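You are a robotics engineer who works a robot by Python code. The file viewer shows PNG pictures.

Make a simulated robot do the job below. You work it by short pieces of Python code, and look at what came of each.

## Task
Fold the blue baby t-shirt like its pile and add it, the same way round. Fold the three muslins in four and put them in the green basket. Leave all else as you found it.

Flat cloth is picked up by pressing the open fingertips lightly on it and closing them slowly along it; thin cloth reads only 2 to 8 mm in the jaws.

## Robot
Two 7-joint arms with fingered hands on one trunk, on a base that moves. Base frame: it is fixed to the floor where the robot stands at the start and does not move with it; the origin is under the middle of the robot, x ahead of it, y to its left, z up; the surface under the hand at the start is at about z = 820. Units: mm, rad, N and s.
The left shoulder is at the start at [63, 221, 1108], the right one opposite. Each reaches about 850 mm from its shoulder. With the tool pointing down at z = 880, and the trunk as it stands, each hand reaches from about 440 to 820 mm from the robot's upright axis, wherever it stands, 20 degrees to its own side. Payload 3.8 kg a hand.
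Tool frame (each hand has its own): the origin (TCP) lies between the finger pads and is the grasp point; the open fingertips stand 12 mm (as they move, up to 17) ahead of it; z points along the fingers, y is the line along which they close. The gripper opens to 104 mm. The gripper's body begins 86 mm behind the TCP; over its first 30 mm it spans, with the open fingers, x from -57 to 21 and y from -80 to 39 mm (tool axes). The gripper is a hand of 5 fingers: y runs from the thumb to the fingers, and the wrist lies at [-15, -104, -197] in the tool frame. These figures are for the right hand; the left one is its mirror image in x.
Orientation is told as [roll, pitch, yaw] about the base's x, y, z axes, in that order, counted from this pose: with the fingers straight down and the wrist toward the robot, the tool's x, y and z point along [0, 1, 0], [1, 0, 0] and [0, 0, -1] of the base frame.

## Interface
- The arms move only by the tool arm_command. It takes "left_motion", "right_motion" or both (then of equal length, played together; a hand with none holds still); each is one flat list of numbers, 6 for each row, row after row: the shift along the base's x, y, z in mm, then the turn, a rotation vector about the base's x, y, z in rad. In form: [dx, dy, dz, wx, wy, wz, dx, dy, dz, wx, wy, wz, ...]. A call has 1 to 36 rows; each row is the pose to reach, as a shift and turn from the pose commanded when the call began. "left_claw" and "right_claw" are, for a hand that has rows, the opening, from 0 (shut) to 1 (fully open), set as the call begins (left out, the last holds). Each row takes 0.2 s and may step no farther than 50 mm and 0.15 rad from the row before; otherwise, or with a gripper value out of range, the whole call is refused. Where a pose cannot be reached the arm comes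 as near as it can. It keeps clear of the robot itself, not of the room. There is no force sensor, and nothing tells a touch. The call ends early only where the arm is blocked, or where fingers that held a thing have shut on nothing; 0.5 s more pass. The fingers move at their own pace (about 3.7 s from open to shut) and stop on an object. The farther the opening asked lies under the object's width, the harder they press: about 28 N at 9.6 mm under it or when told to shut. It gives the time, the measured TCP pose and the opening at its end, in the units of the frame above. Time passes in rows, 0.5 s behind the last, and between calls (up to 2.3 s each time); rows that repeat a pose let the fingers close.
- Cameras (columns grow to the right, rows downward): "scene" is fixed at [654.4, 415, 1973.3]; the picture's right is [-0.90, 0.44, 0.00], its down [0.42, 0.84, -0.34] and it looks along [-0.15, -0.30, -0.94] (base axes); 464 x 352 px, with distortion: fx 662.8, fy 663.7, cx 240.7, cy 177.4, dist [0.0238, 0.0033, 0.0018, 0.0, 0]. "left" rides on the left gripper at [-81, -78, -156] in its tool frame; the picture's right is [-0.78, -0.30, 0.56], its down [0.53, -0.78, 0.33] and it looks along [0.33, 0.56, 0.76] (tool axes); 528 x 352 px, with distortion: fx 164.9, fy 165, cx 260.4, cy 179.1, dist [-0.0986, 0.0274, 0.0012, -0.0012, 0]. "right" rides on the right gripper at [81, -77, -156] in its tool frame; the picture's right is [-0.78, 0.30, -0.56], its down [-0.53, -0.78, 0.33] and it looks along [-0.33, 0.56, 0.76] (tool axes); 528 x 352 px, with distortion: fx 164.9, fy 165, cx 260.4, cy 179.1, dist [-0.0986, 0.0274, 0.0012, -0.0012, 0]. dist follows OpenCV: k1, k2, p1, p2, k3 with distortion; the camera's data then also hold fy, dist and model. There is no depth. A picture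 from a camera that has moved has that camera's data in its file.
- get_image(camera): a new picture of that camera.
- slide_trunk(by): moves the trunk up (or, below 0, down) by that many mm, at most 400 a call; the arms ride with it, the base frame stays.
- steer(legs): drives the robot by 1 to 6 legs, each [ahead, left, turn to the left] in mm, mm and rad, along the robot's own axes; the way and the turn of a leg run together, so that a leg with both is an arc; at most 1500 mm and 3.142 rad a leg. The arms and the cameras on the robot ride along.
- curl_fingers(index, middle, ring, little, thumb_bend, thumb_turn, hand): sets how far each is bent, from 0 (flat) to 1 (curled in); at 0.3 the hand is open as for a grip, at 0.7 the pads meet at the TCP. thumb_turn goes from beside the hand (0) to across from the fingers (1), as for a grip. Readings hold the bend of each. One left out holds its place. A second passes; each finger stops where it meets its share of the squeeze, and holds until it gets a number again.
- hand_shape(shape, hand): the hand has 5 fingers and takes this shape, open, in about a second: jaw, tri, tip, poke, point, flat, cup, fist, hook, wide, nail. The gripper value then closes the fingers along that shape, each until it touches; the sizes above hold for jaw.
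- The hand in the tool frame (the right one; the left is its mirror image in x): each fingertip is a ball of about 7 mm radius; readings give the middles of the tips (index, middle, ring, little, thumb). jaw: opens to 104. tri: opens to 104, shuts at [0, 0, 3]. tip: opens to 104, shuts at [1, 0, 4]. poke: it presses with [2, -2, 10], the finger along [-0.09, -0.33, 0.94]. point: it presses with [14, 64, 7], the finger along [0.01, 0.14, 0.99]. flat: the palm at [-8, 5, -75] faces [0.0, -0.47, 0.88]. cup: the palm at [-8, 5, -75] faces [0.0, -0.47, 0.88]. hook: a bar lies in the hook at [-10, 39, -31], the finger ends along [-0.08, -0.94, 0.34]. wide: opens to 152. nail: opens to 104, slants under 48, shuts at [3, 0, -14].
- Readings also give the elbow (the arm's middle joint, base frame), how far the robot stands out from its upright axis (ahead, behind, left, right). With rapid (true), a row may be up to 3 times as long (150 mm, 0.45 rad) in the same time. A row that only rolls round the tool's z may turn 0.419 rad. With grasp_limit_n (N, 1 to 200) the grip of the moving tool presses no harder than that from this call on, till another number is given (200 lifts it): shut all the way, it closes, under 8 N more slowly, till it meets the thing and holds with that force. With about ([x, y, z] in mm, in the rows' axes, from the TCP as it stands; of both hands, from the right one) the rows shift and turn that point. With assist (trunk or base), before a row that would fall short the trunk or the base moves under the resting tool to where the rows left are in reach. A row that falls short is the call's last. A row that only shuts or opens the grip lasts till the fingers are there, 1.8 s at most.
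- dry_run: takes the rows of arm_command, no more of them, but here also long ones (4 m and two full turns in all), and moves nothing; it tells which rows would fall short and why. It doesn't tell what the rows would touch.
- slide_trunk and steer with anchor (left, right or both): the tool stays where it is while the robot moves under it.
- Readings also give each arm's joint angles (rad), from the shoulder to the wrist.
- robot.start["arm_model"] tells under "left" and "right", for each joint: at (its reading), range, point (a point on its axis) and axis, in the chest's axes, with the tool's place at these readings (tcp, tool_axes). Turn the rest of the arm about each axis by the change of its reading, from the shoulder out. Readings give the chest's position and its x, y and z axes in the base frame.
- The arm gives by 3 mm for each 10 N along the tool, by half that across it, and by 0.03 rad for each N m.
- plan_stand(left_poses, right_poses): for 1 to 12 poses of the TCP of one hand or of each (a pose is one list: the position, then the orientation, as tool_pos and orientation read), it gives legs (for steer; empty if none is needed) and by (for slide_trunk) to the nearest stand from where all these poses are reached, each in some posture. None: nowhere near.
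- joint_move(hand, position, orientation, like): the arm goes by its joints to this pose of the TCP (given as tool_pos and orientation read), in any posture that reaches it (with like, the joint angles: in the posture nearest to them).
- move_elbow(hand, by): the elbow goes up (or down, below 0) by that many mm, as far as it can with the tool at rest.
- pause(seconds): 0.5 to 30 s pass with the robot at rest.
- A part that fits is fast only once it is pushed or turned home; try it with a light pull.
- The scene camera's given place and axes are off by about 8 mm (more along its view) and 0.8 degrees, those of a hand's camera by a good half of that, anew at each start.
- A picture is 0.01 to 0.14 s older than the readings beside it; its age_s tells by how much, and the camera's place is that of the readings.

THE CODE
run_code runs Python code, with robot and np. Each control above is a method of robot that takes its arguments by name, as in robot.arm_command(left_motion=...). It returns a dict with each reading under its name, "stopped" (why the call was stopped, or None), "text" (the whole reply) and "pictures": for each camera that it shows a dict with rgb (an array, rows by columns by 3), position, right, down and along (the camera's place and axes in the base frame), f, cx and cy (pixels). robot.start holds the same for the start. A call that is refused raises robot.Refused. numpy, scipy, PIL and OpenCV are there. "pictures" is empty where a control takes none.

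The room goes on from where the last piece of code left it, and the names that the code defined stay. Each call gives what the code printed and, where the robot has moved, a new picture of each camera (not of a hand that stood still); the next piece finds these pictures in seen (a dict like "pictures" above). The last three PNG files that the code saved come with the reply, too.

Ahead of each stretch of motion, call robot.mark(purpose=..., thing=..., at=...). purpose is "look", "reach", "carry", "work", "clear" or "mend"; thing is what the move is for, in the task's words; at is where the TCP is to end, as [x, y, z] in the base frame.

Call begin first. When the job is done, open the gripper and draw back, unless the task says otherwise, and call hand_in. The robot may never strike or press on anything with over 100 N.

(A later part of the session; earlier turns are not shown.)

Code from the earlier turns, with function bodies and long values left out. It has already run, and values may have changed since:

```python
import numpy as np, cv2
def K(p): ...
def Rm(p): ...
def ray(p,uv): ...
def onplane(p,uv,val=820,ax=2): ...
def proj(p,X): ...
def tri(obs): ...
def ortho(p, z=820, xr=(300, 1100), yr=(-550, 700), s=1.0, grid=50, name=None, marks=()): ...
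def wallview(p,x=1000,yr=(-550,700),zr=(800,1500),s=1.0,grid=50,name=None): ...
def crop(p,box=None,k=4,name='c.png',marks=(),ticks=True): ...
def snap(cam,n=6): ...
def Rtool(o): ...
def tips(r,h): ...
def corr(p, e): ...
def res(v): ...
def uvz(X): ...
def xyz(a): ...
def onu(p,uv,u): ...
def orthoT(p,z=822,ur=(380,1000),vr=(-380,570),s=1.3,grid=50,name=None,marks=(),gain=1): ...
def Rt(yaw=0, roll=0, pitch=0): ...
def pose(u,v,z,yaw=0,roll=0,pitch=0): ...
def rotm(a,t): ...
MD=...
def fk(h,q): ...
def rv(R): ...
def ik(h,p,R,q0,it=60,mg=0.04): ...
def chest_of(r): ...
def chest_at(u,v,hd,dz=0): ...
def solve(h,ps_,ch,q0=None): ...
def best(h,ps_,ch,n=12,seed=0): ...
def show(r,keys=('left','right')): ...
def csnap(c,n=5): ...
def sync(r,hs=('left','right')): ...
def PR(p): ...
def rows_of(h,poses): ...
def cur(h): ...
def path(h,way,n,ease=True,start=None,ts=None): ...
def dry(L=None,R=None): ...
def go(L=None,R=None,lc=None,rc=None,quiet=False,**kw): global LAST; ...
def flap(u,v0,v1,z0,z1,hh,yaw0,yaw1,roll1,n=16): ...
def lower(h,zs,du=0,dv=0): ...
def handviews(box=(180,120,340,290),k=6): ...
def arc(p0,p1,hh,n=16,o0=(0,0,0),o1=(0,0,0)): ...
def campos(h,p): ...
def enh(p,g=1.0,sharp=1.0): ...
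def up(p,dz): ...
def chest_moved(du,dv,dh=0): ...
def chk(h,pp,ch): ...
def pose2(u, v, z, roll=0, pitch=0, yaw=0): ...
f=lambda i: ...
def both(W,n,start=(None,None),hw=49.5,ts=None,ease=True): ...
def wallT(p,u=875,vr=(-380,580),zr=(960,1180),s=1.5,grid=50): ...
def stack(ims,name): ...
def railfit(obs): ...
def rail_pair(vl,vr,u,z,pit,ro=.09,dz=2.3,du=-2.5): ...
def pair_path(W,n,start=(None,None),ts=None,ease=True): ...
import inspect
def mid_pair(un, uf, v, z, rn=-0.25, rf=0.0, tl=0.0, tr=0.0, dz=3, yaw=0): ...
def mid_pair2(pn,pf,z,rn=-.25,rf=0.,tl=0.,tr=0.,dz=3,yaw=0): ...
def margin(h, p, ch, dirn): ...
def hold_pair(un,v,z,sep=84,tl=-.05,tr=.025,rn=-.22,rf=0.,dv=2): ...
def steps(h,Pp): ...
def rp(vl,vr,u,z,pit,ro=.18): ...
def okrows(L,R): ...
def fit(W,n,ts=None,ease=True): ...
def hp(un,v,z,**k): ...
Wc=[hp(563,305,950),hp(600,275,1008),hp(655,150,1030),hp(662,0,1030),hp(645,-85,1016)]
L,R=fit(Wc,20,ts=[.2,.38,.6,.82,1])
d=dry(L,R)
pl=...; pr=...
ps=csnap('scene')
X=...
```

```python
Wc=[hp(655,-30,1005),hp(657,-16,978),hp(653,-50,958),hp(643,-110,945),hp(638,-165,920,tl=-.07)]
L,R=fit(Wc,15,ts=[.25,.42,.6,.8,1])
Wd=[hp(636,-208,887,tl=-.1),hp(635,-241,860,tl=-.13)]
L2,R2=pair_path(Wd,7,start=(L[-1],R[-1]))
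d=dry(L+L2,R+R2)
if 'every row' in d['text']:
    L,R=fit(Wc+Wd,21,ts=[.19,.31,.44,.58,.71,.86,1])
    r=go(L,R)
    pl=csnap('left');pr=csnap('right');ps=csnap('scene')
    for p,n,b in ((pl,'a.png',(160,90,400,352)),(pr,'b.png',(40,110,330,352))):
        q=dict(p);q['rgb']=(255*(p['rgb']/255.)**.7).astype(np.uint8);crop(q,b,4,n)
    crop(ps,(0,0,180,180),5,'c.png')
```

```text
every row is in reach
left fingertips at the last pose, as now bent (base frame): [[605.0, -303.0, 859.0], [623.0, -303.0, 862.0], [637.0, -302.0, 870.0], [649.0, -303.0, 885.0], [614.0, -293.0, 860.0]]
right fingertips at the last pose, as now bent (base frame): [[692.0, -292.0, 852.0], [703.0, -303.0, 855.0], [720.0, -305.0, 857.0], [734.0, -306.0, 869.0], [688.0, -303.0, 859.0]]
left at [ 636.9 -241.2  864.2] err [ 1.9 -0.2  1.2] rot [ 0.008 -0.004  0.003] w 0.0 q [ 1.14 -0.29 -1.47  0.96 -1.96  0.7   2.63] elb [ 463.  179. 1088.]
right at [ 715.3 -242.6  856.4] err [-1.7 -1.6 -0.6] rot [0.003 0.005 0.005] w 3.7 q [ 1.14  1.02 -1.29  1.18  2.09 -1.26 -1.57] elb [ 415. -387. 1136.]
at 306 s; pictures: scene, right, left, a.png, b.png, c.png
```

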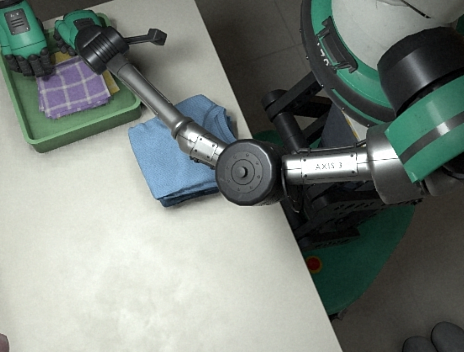

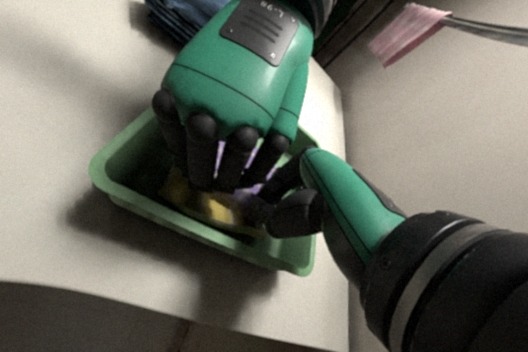

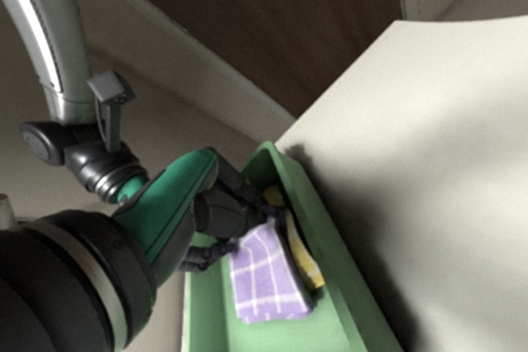

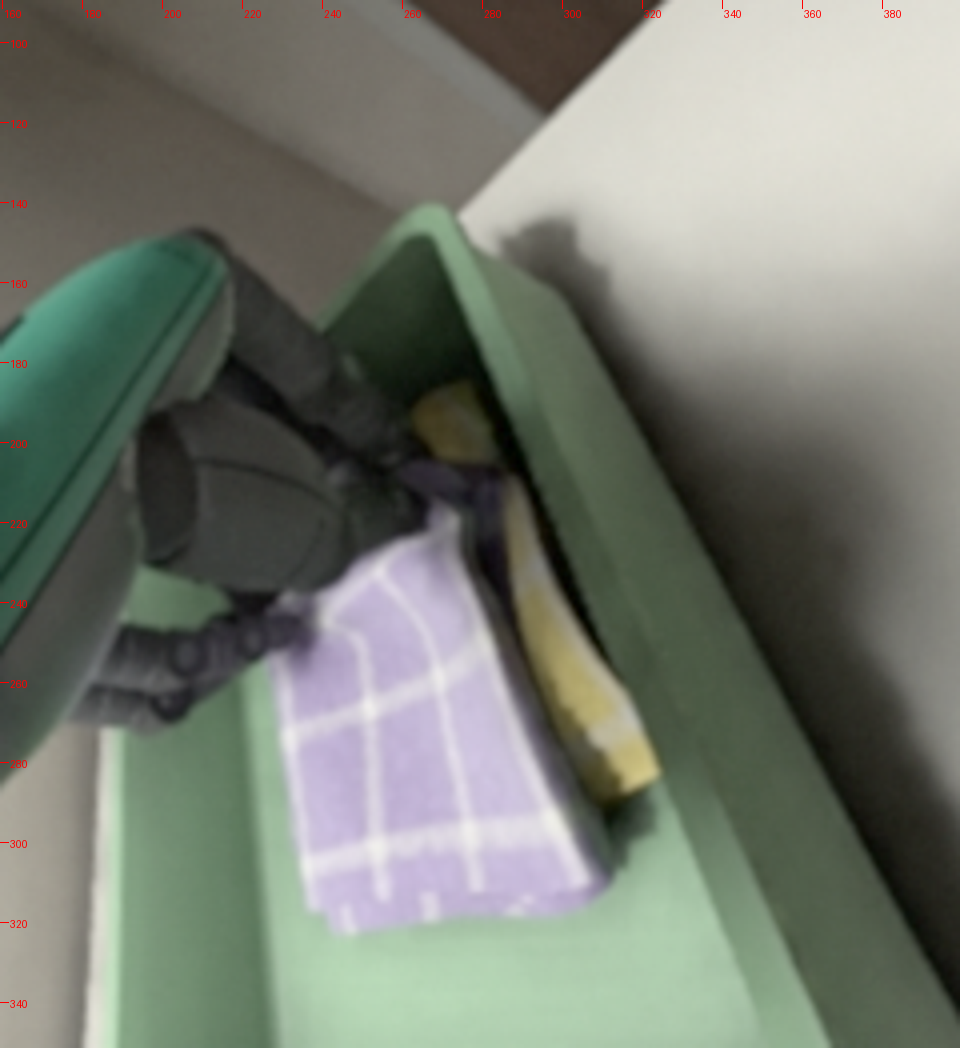

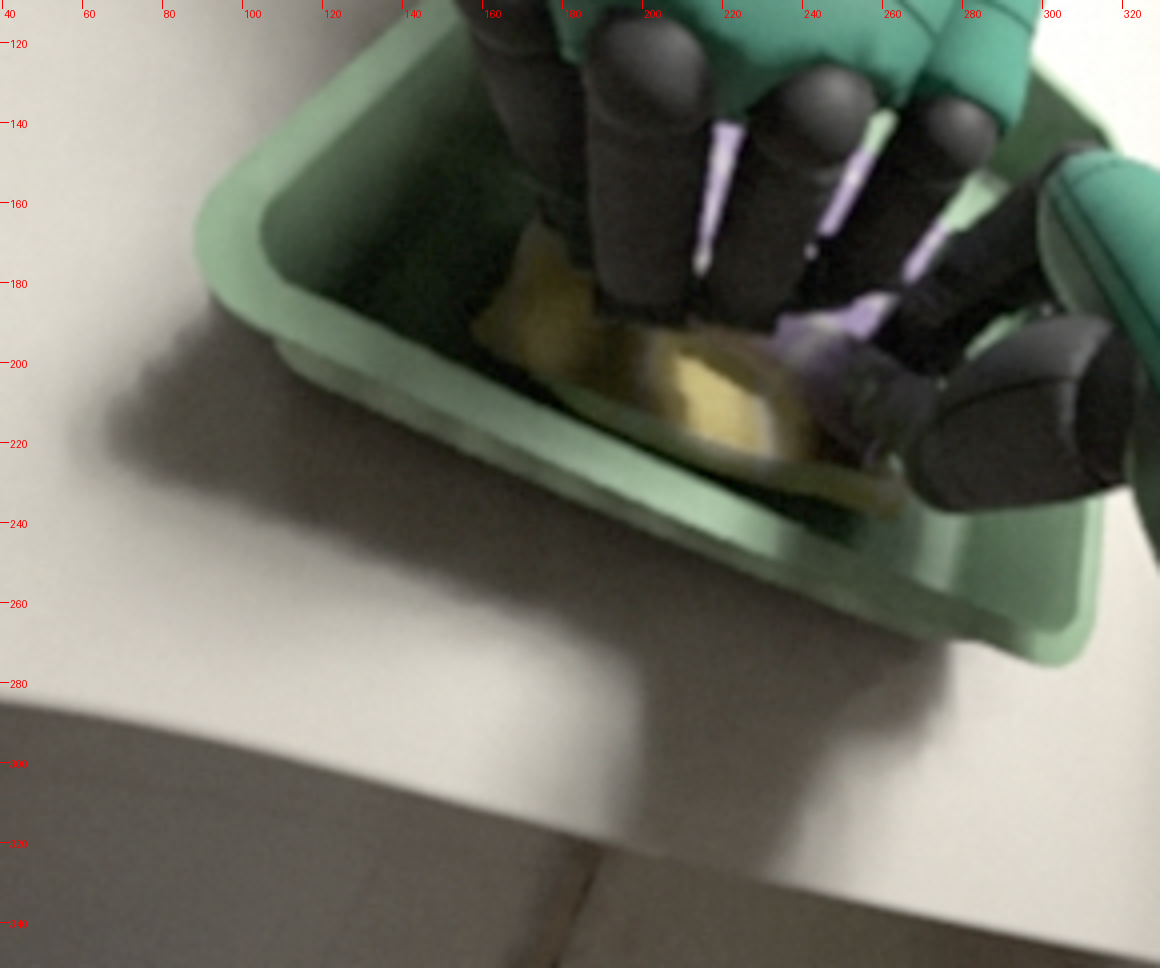

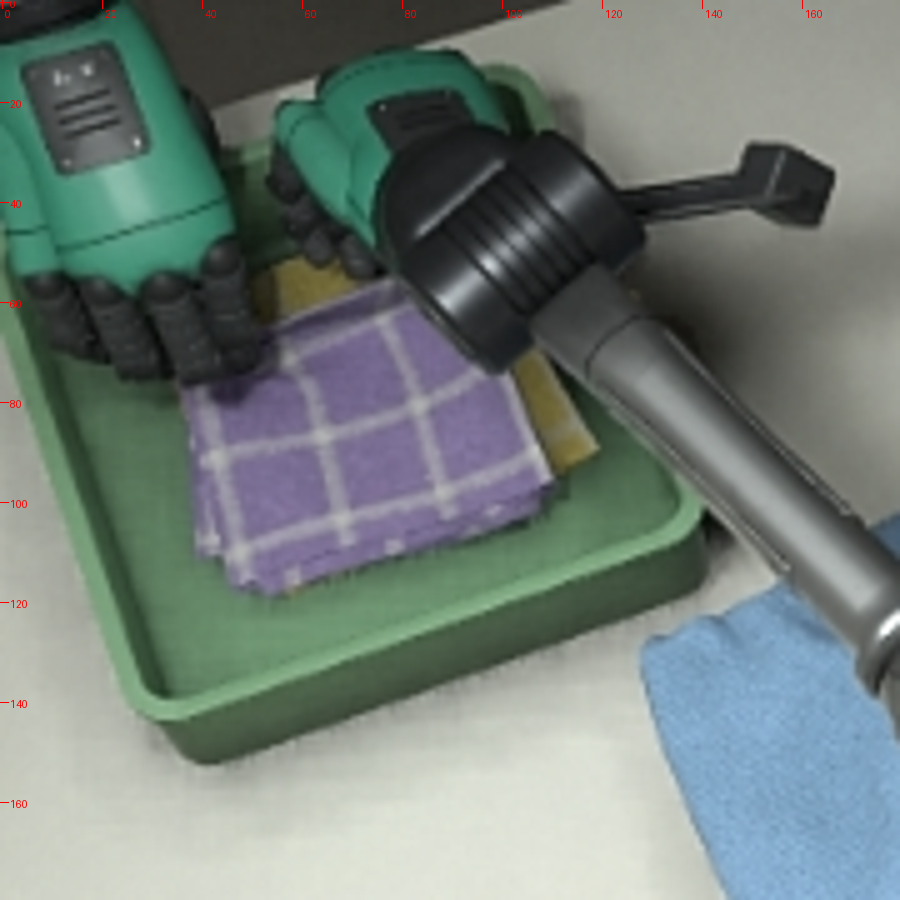

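```python
W3=[hp(635,-243,858,tl=-.14,tr=0),hp(635,-250,863,tl=-.17,tr=-.04),hp(634,-250,890,tl=-.18,tr=-.04),hp(632,-235,920,tl=-.15,tr=-.02)]
robot.mark(purpose='clear',thing='purple muslin',at=[float(x) for x in W3[-1][1][:3]])
L,R=pair_path(W3,8,ts=[.3,.58,.8,1],ease=False)
d=dry(L,R)
if 'every row' in d['text']:
    r=go(L,R,lc=.18,rc=.18)
    pl=csnap('left');pr=csnap('right');ps=csnap('scene')
    for p,n,b in ((pl,'a.png',(160,130,400,352)),(pr,'b.png',(80,110,330,330))):
        q=dict(p);q['rgb']=(255*(p['rgb']/255.)**.7).astype(np.uint8);crop(q,b,4,n)
    orthoT(ps,838,(560,810),(-320,-60),s=3.5,grid=25,name='c.png')
```

```text
every row is in reach
left fingertips at the last pose, as now bent (base frame): [[603.0, -297.0, 919.0], [621.0, -297.0, 922.0], [634.0, -295.0, 930.0], [646.0, -296.0, 945.0], [612.0, -286.0, 919.0]]
right fingertips at the last pose, as now bent (base frame): [[690.0, -286.0, 912.0], [701.0, -296.0, 915.0], [718.0, -299.0, 917.0], [732.0, -299.0, 929.0], [686.0, -297.0, 919.0]]
left at [ 632.4 -236.6  922.5] err [ 0.4 -1.6 -0.5] rot [ 0.003 -0.002  0.001] w 20.6 q [ 1.28 -0.22 -1.49  1.13 -1.92  0.74  2.77] elb [ 483.  202. 1117.]
right at [ 714.2 -236.5  917.4] err [ 0.2 -1.5  0.4] rot [ 0.004 -0.     0.005] w 19.7 q [ 1.23  1.08 -1.26  1.32  2.02 -1.32 -1.41] elb [ 408. -399. 1158.]
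at 308 s; pictures: scene, right, left, a.png, b.png, c.png
```

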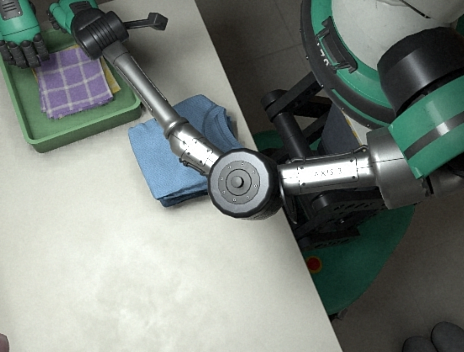

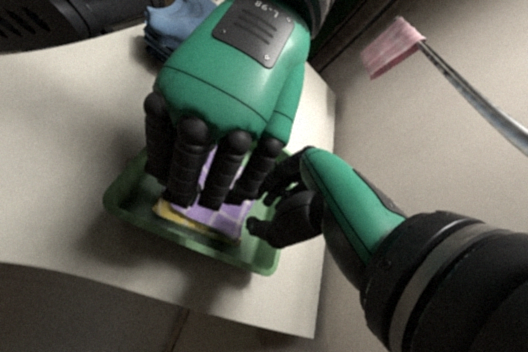

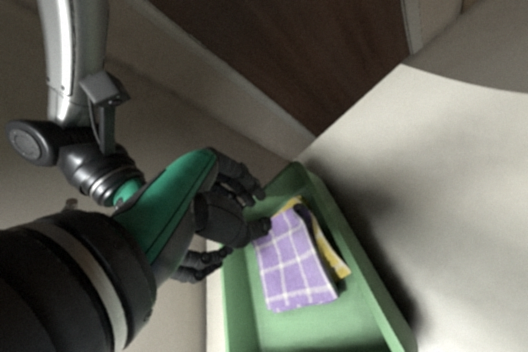

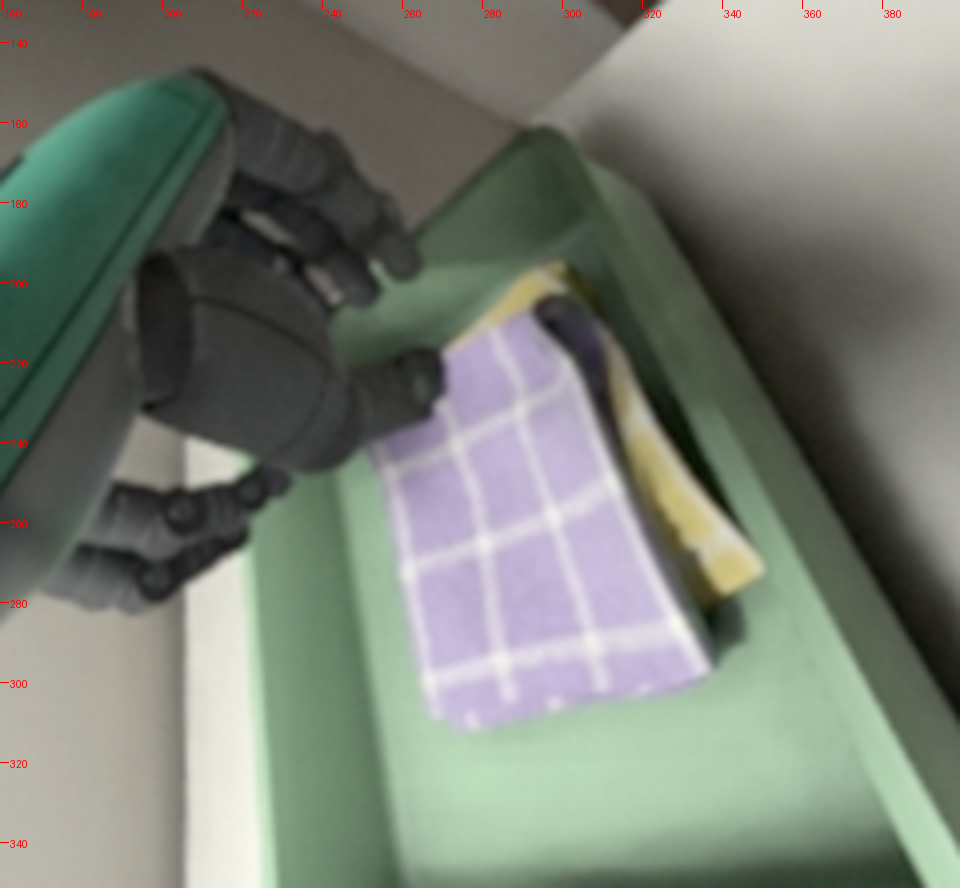

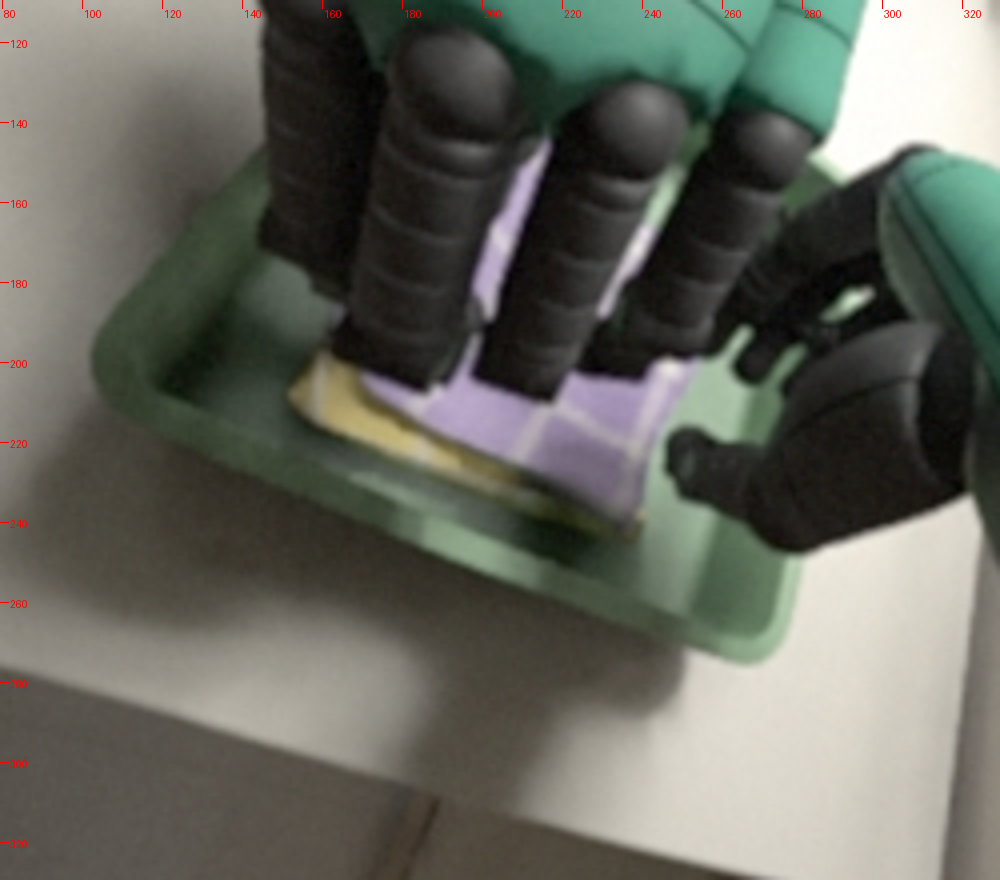

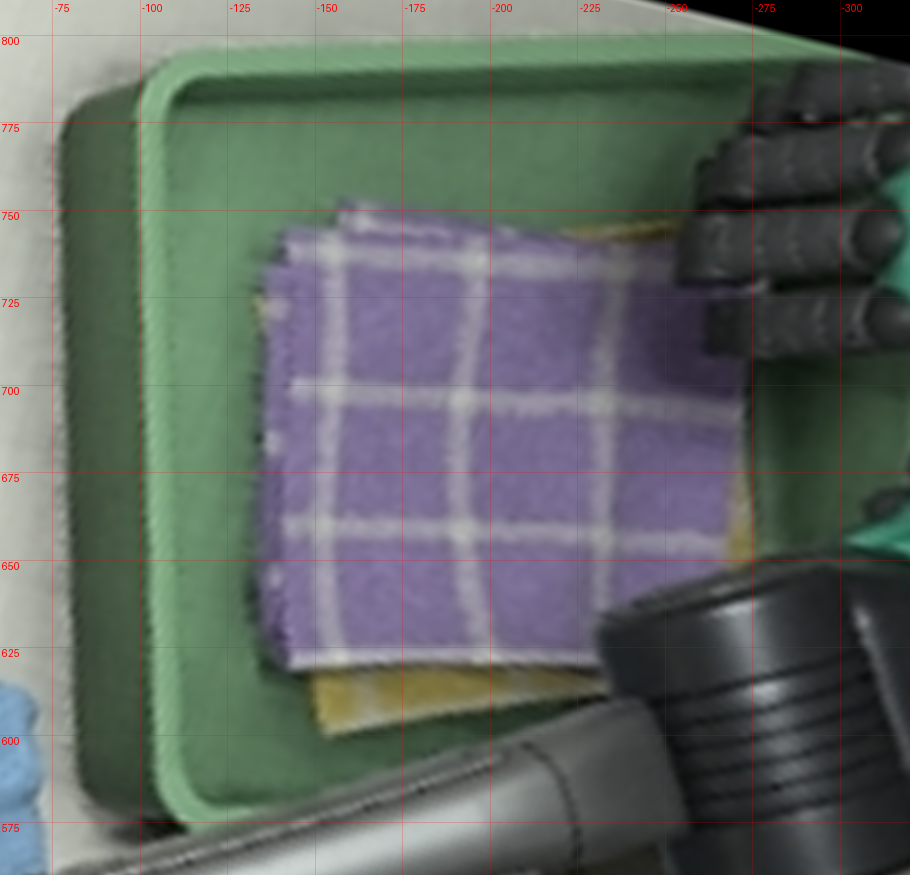

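```python
print(MD['left']['rg'].round(2).tolist())
RO,PI=.25,-.35
Wp=[(pose(632,-110,1000,-1.3,-.15,-.25),pose(712,-215,1000,1.3,.05,-.08)),(pose(700,230,1110,-.55,-.2,-.32),pose(725,60,1110,.6,.2,-.28)),rp(470,270,800,1172,PI,RO),rp(484,283,866,1162,PI,RO)]
L,R=fit(Wp,24,ts=[.2,.56,.84,1]);print(len(L),min(round(float(np.linalg.norm(campos('left',a)-campos('right',b)))) for a,b in zip(L,R)))
Wn=[rp(484,283,881,1120,PI,RO),rp(484,283,880,1150,PI,RO),rp(484,283,864,1198,PI,RO),rp(470,269,800,1215,PI,.2),rp(420,219,730,1090,-.3,.12),rp(405,204,715,985,-.3,.09),rp(405,204,564,842,-.47,.09)]
d=dry(L+[w[0] for w in Wn],R+[w[1] for w in Wn])
```

```text
[[-1.15, 2.97], [-0.4, 2.57], [-2.57, 2.57], [0.03, 2.51], [-2.86, 2.86], [-2.01, 2.01], [-3.0, 3.0]]
31 120
Traceback (most recent call last):
  File "code111", line 6, in <module>
    d=dry(L+[w[0] for w in Wn],R+[w[1] for w in Wn])
  File "code14", line 37, in dry
    r=robot.dry_run(**kw); print(r['text']); return r
Refused: motion must be a list of 6 to 216 entries
at 308 s; pictures: none, as the robot has not moved
```

```python
L,R=fit(Wp,22,ts=[.2,.64,.88,1]);print(len(L),steps('left',L),steps('right',R))
d=dry(L+[w[0] for w in Wn],R+[w[1] for w in Wn])
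```

```text
33 (np.float64(49.4), 0.096) (np.float64(42.9), 0.106)
Traceback (most recent call last):
  File "code112", line 2, in <module>
    d=dry(L+[w[0] for w in Wn],R+[w[1] for w in Wn])
  File "code14", line 37, in dry
    r=robot.dry_run(**kw); print(r['text']); return r
Refused: motion must be a list of 6 to 216 entries
at 308 s; pictures: none, as the robot has not moved
```

```python
def fit2(W,n,ease=True):
    # common timing from the longer of the two hands' ways
    Q=[(cur('left'),cur('right'))]+list(W)
    d=[max(max(np.linalg.norm(np.array(a[i][:3])-b[i][:3]),330*(PR(a[i])[1]*PR(b[i])[1].inv()).magnitude()) for i in (0,1)) for a,b in zip(Q,Q[1:])]
    return fit(W,n,ts=list(np.cumsum(d)/np.sum(d)),ease=ease)
L,R=fit2(Wp,20);print(len(L),steps('left',L),steps('right',R))
d=dry(L+[w[0] for w in Wn],R+[w[1] for w in Wn])
```

```text
25 (np.float64(48.6), 0.098) (np.float64(43.1), 0.109)
every row is in reach
left fingertips at the last pose, as now bent (base frame): [[614.0, 342.0, 850.0], [616.0, 359.0, 848.0], [617.0, 376.0, 850.0], [615.0, 391.0, 861.0], [583.0, 351.0, 834.0]]
right fingertips at the last pose, as now bent (base frame): [[597.0, 155.0, 844.0], [597.0, 138.0, 843.0], [594.0, 121.0, 845.0], [590.0, 107.0, 855.0], [566.0, 152.0, 829.0]]
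at 308 s; pictures: scene
```

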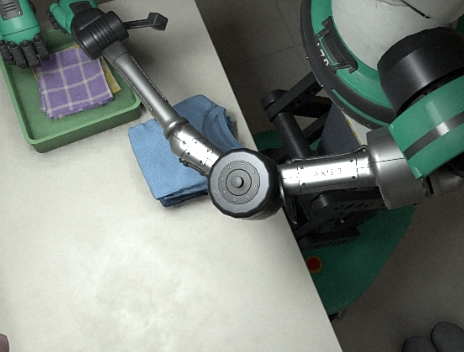

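```python
robot.mark(purpose='reach',thing='pink muslin',at=[float(x) for x in Wn[0][1][:3]])
r=go(L,R,lc=.36,rc=.36)
pl=csnap('left');pr=csnap('right');ps=csnap('scene')
orthoT(ps,838,(560,810),(-320,-60),s=3.5,grid=25,name='c.png')
stack([wallT(pl,880,(200,600),(980,1180),s=2.8,grid=25),wallT(pr,880,(200,600),(980,1180),s=2.8,grid=25)],'b.png')
print(uvz(pl['position']),uvz(pr['position']))
```

```text
left at [ 865.8  483.4 1164.2] err [ 0.1 -0.6 -0.3] rot [ 0.002  0.001 -0.001] w 37.1 q [ 1.2   0.41  0.19  1.08 -2.52  1.4   2.85] elb [ 462.  413. 1125.]
right at [ 866.7  282.5 1158.4] err [ 0.4 -0.5 -1.1] rot [-0.006 -0.002 -0.001] w 36.4 q [ 1.78 -0.28 -1.47  0.67  0.81 -1.02  1.24] elb [ 507.  -41. 1253.]
[ 735.658  441.19  1296.661] [ 735.758  321.115 1291.978]
at 314 s; pictures: scene, right, left, c.png, b.png
```

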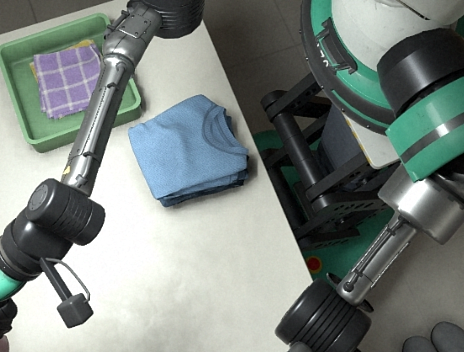

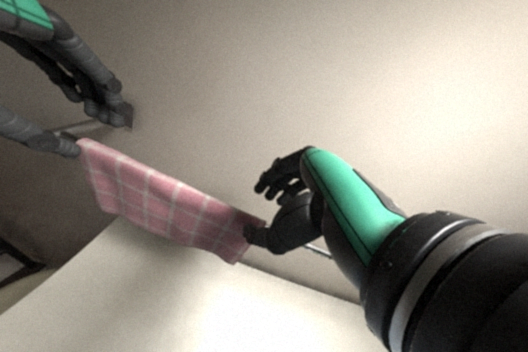

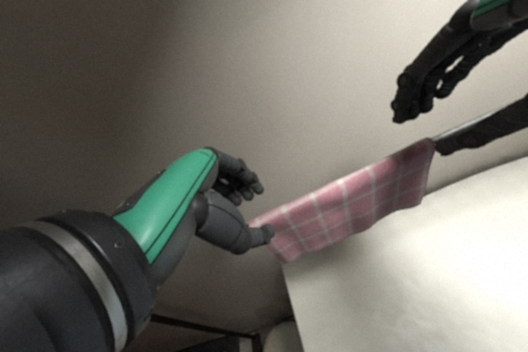

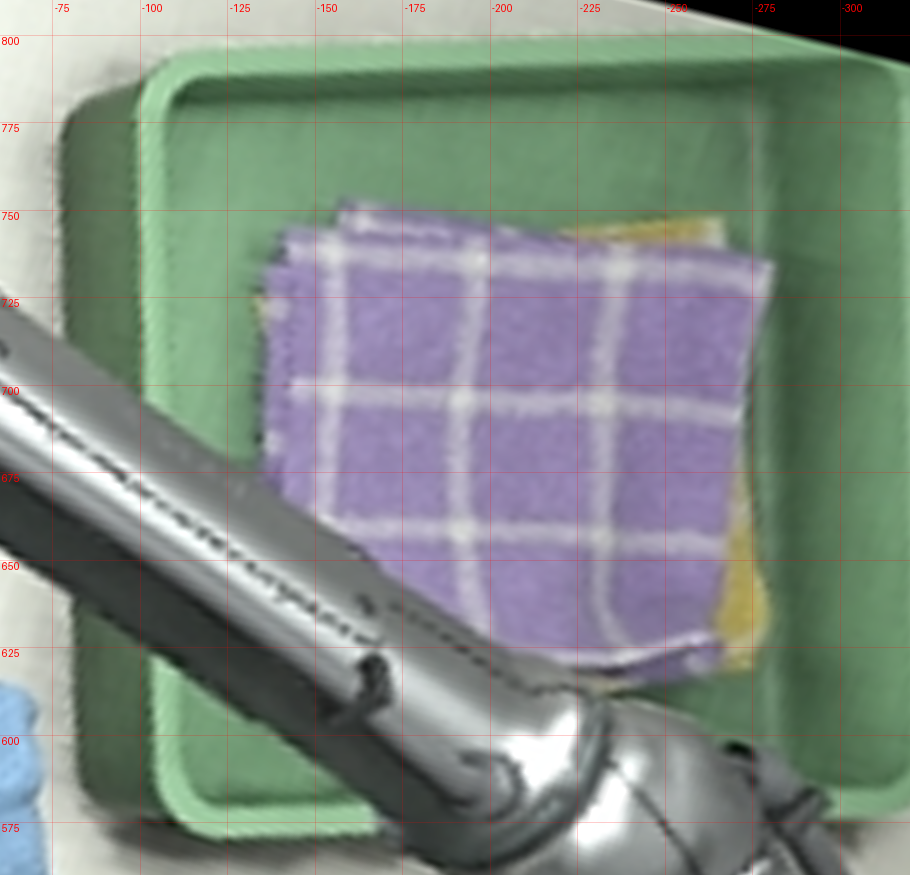

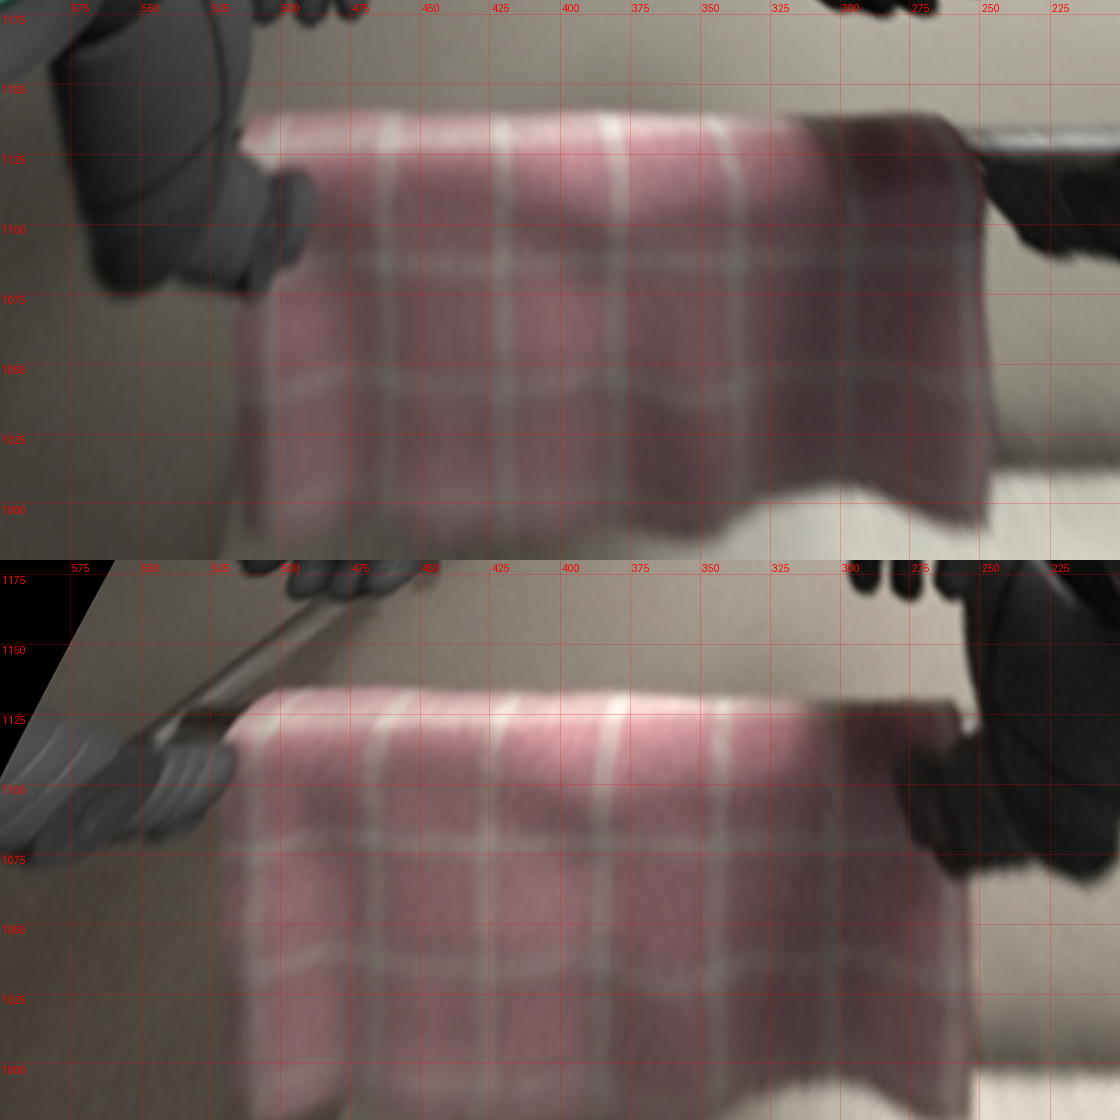

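```python
def rq(vl,vr,u,z,pit,ro): return rail_pair(vl,vr,u,z,pit,ro=ro,dz=3.6,du=0)
L,R=pair_path([rq(486,281,877.5,1120.8,PI,RO)],4)
d=dry(L,R)
if 'every row' in d['text']:
    r=go(L,R)
    print(uvz(tips(r,'left')).round(1)); print(uvz(tips(r,'right')).round(1))
    r=go([cur('left')],[cur('right')],lc=0,rc=0,grasp_limit_n=10)
    print(uvz(tips(r,'left')).round(1)); print(uvz(tips(r,'right')).round(1))
    o=handviews()
```

```text
every row is in reach
left fingertips at the last pose, as now bent (base frame): [[942.0, 393.0, 1132.0], [945.0, 409.0, 1128.0], [947.0, 426.0, 1127.0], [948.0, 443.0, 1136.0], [894.0, 403.0, 1113.0]]
right fingertips at the last pose, as now bent (base frame): [[924.0, 203.0, 1123.0], [925.0, 186.0, 1120.0], [924.0, 169.0, 1120.0], [921.0, 153.0, 1128.0], [875.0, 201.0, 1105.0]]
left at [ 877.   484.3 1124.7] err [-0.5 -1.7  0.3] rot [ 0.002 -0.001  0.001] w 37.1 q [ 1.14  0.4   0.19  1.04 -2.5   1.32  2.81] elb [ 458.  411. 1111.]
right at [ 877.6  280.6 1116.2] err [ 0.1 -0.4 -1. ] rot [-0.006 -0.002 -0.001] w 36.4 q [ 1.7  -0.29 -1.5   0.63  0.76 -0.95  1.26] elb [ 507.  -37. 1232.]
[[ 902.1  477.8 1131.2]
 [ 903.8  494.4 1127.3]
 [ 903.8  511.5 1126.8]
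 [ 902.7  528.3 1134.9]
 [ 854.   483.8 1112.8]]
[[ 901.9  286.9 1122.9]
 [ 904.4  270.6 1118.1]
 [ 904.2  254.  1118.4]
 [ 903.3  236.3 1127.5]
 [ 853.6  281.9 1104.5]]
left at [ 879.3  483.7 1123.2] err [ 1.8 -2.3 -1.2] rot [ 0.004  0.003 -0.007] w 5.3 q [ 1.15  0.4   0.19  1.03 -2.5   1.32  2.8 ] elb [ 458.  410. 1112.]
right at [ 880.2  279.7 1116.7] err [ 2.7 -1.3 -0.5] rot [-0.009 -0.003  0.003] w 4.6 q [ 1.71 -0.29 -1.5   0.62  0.76 -0.94  1.25] elb [ 507.  -37. 1232.]
[[ 889.3  476.9 1124.2]
 [ 889.4  494.2 1119.1]
 [ 887.2  510.6 1116.6]
 [ 888.8  527.3 1128.6]
 [ 869.1  483.8 1115.7]]
[[ 892.6  286.6 1117.4]
 [ 895.1  270.5 1114.3]
 [ 894.3  253.2 1112.9]
 [ 889.6  234.6 1122. ]
 [ 868.8  280.5 1108.7]]
at 320 s; pictures: scene, right, left, a.png, b.png
```

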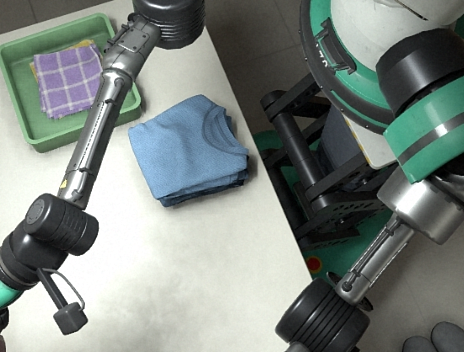

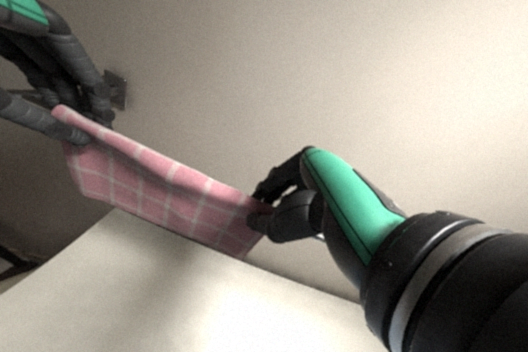

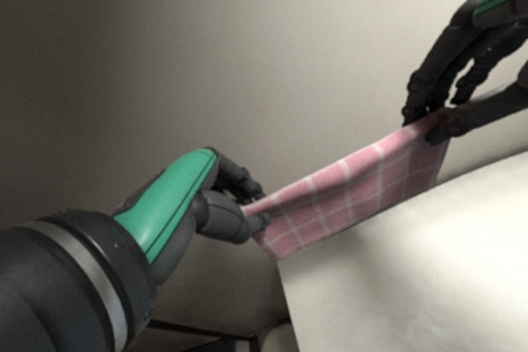

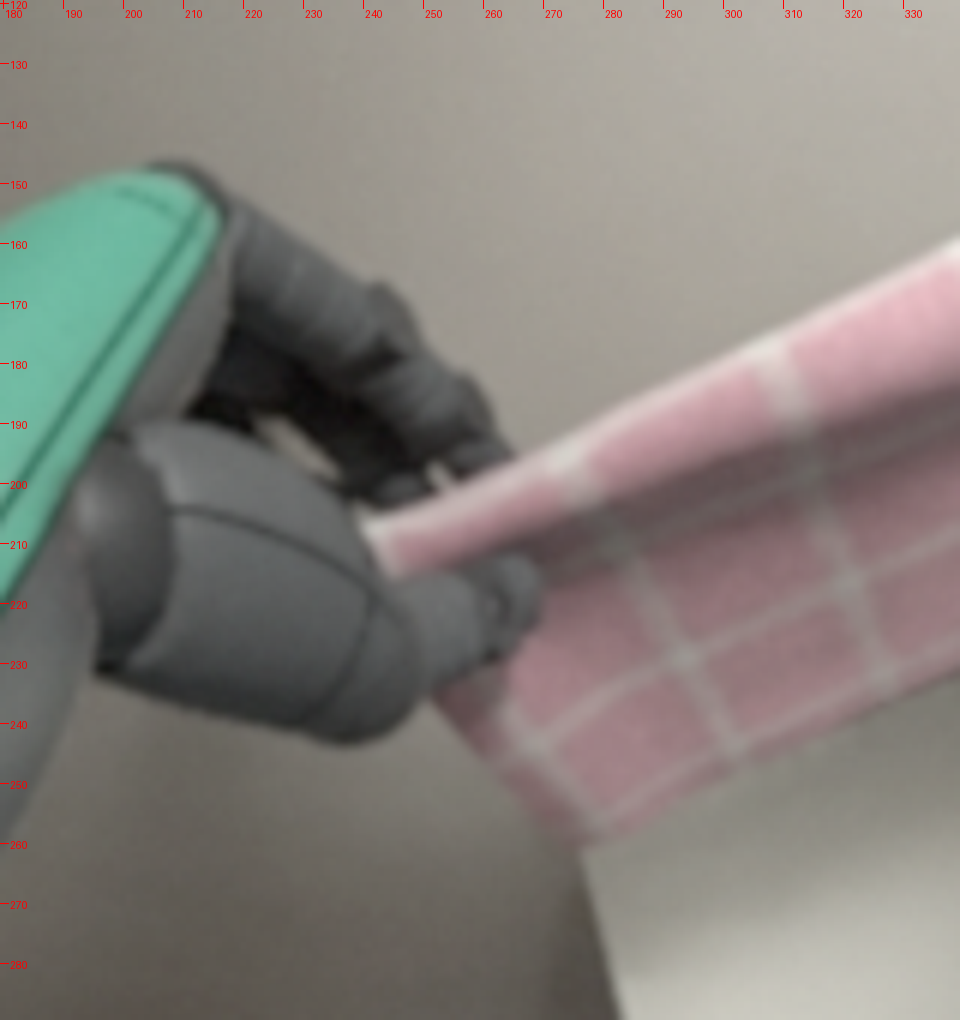

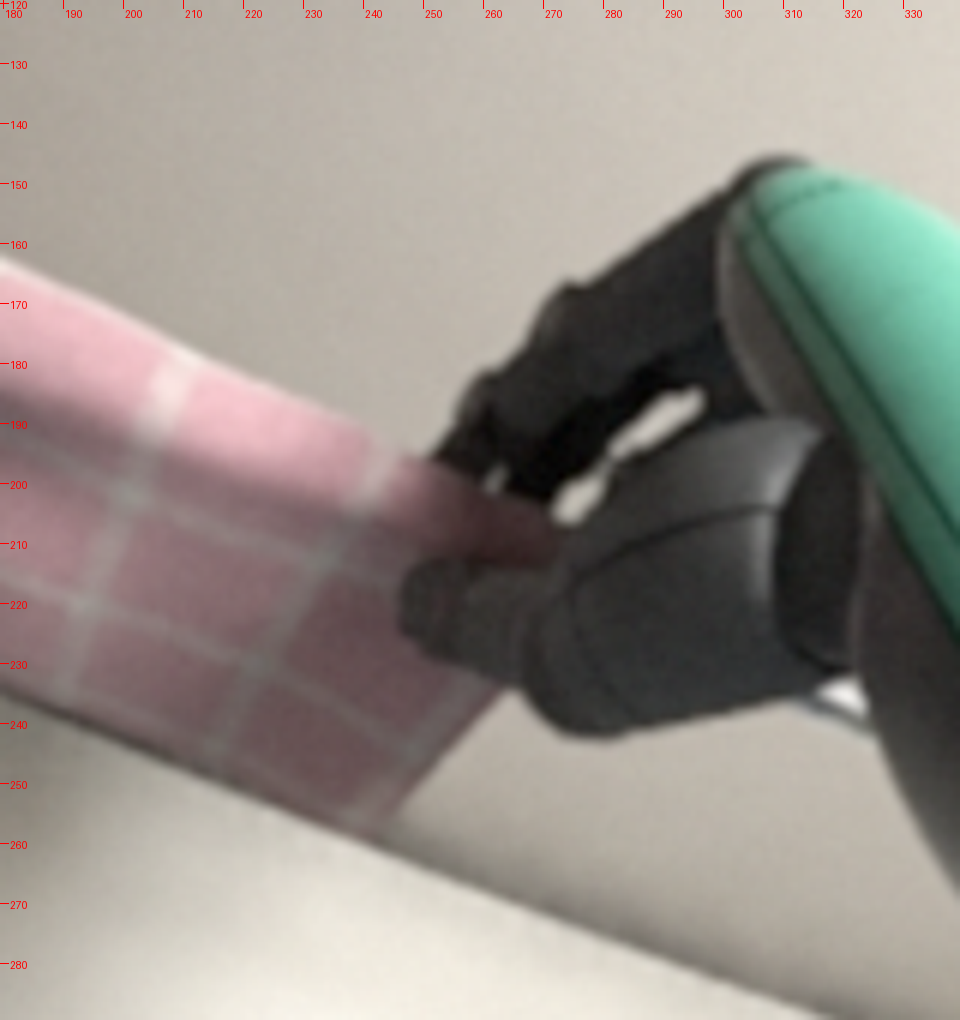

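```python
robot.mark(purpose='carry',thing='pink muslin',at=[float(x) for x in xyz([564,200,842])])
W=[rq(486,281,876,1137,PI,RO),rq(486,281,874,1150,PI,RO)]
L,R=pair_path(W,7,ts=[.72,1],ease=False)
r=go(L,R)
print(uvz(tips(r,'left')).round(1)); print(uvz(tips(r,'right')).round(1))
o=handviews()
```

```text
left at [ 873.7  484.6 1154.3] err [-0.3 -1.4  0.7] rot [ 0.002  0.001 -0.001] w 2.6 q [ 1.2   0.41  0.18  1.03 -2.51  1.36  2.83] elb [ 462.  413. 1126.]
right at [ 874.1  280.6 1145.2] err [ 0.1 -0.4 -1.2] rot [-0.006 -0.002 -0.001] w 3.3 q [ 1.75 -0.29 -1.46  0.63  0.78 -0.99  1.22] elb [ 506.  -37. 1244.]
[[ 880.5  478.  1155.1]
 [ 880.1  493.8 1149.3]
 [ 876.4  510.2 1148.6]
 [ 881.9  528.5 1159.1]
 [ 867.6  484.4 1150.1]]
[[ 880.2  286.7 1145.4]
 [ 882.1  272.1 1142. ]
 [ 881.9  254.2 1141.3]
 [ 879.2  236.9 1147.9]
 [ 868.7  280.3 1140.3]]
at 323 s; pictures: scene, right, left, a.png, b.png
```

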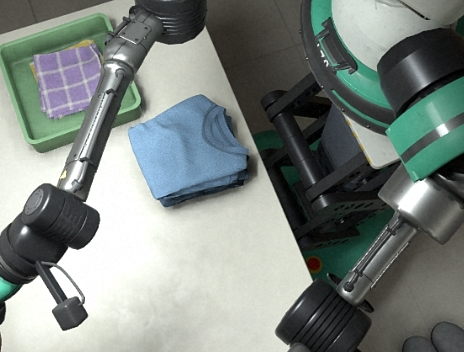

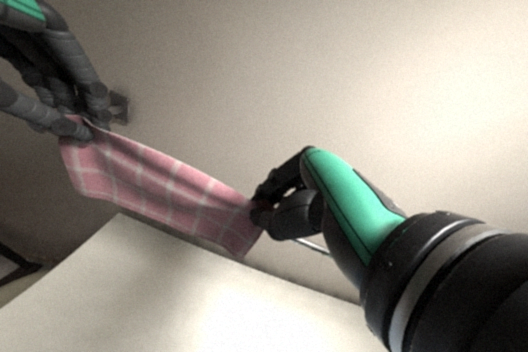

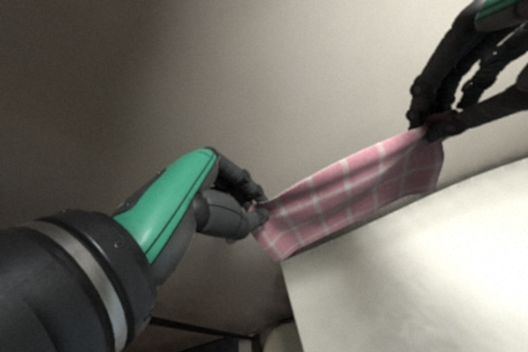

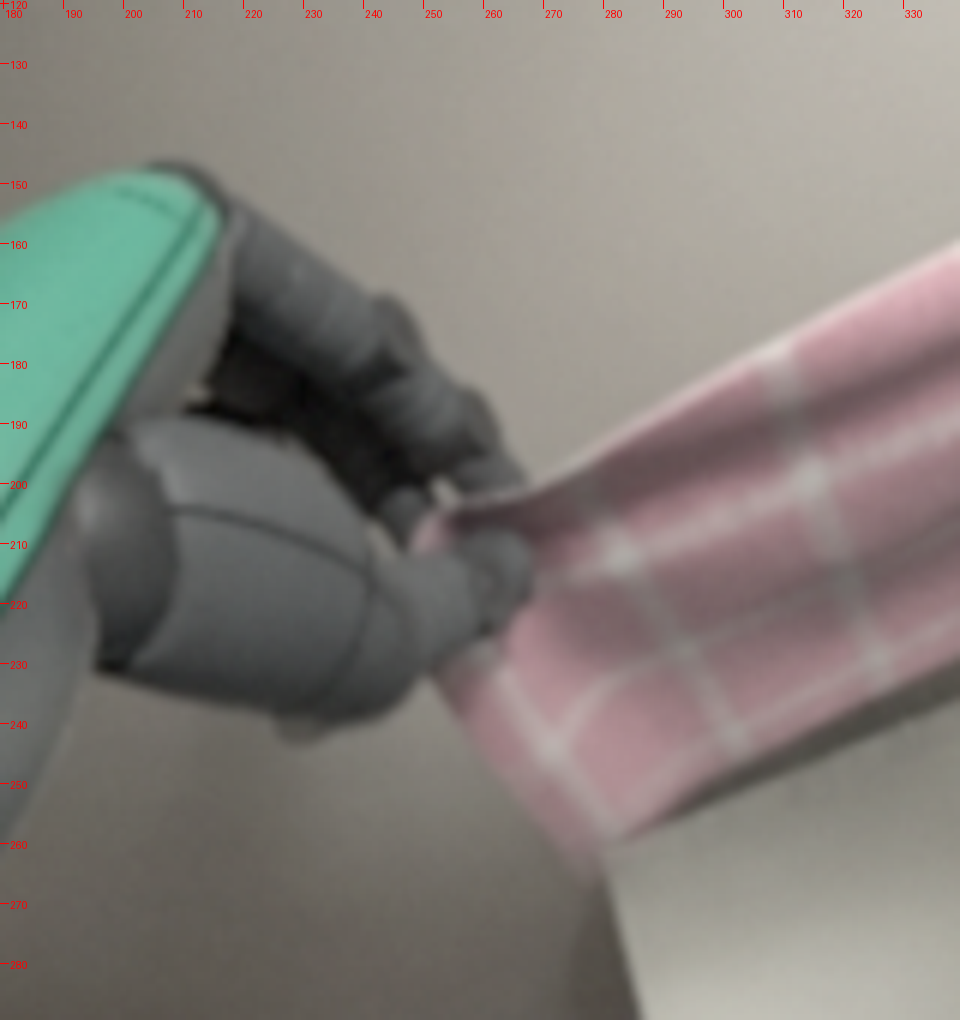

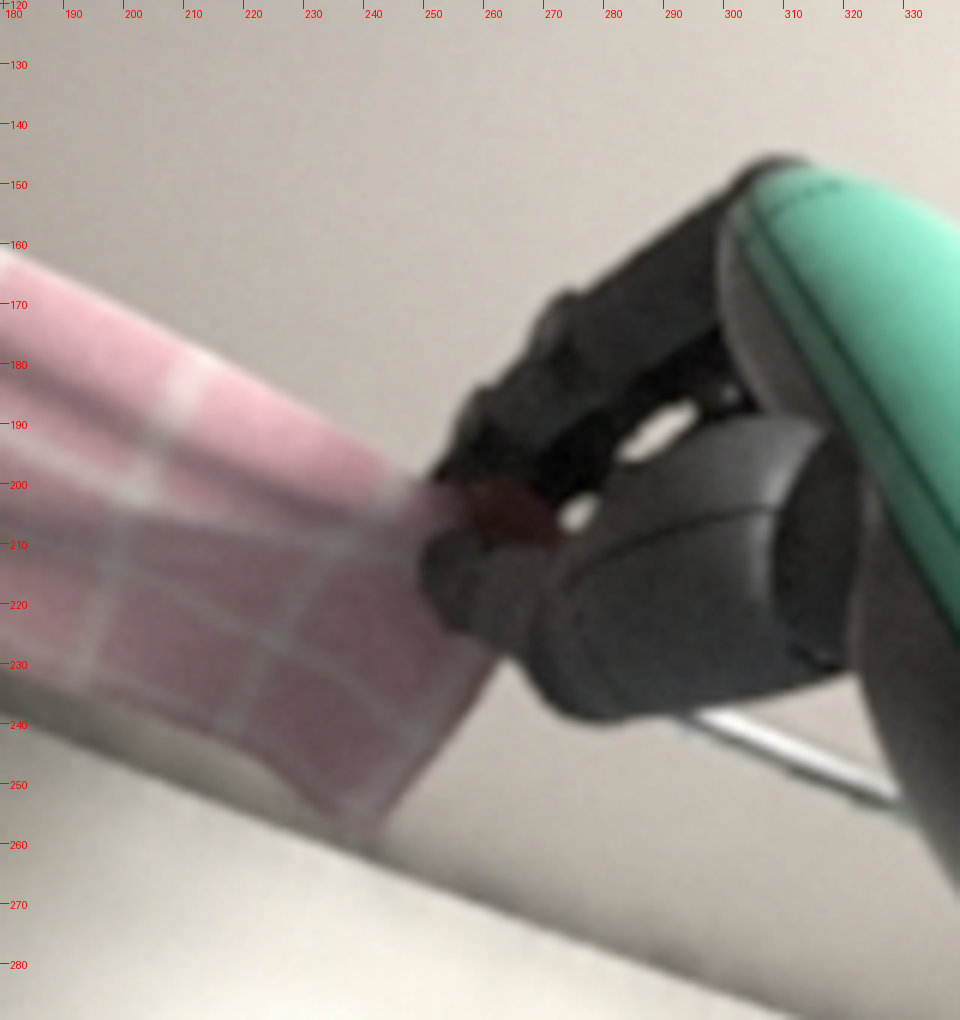

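```python
W=[rp(486,281,862,1198,PI,RO),rp(475,270,798,1217,PI,.21),rp(435,230,735,1120,-.32,.14),rp(406,200,715,985,-.3,.09)]
L,R=fit(W,18,ts=[.17,.38,.68,1]);print(len(L))
Wn=[rp(406,199,650,917,-.37,.09),rp(406,199,564,842,-.47,.09),rp(404,202,530,868,-.45,.09),(pose(540,385,897,-.7,0,-.35),pose(585,228,897,.75,0,-.25)),hp(561,306,870),hp(561,306,830),hp(563,305,950),hp(600,275,1008),hp(655,150,1010),hp(655,-20,975),hp(643,-110,950),hp(635,-241,875,tl=-.13),hp(635,-250,880,tl=-.18)]
d=dry(L+[w[0] for w in Wn],R+[w[1] for w in Wn])
if 'every row' in d['text']:
    r=go(L,R,grasp_limit_n=200)
    pl=csnap('left');pr=csnap('right')
    crop(pl,(200,60,528,330),4,'a.png');crop(pr,(0,60,328,330),4,'b.png')
```

```text
18
every row is in reach
left fingertips at the last pose, as now bent (base frame): [[603.0, -316.0, 880.0], [620.0, -314.0, 883.0], [635.0, -310.0, 889.0], [646.0, -317.0, 906.0], [610.0, -303.0, 879.0]]
right fingertips at the last pose, as now bent (base frame): [[687.0, -309.0, 874.0], [701.0, -310.0, 874.0], [718.0, -312.0, 877.0], [734.0, -314.0, 890.0], [691.0, -323.0, 875.0]]
left at [714.2 404.  988.3] err [-0.5 -2.   0.8] rot [-0.005  0.    -0.007] w 0.0 q [ 0.31  0.21  0.32  2.01 -2.64  1.4   2.95] elb [307. 354. 947.]
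right at [715.7 199.3 982. ] err [ 0.4 -0.7 -0.5] rot [-0.001 -0.002  0.003] w 0.4 q [ 1.64  0.13 -1.78  1.66  0.57 -1.4   1.81] elb [ 536. -154. 1208.]
at 328 s; pictures: scene, right, left, a.png, b.png
```

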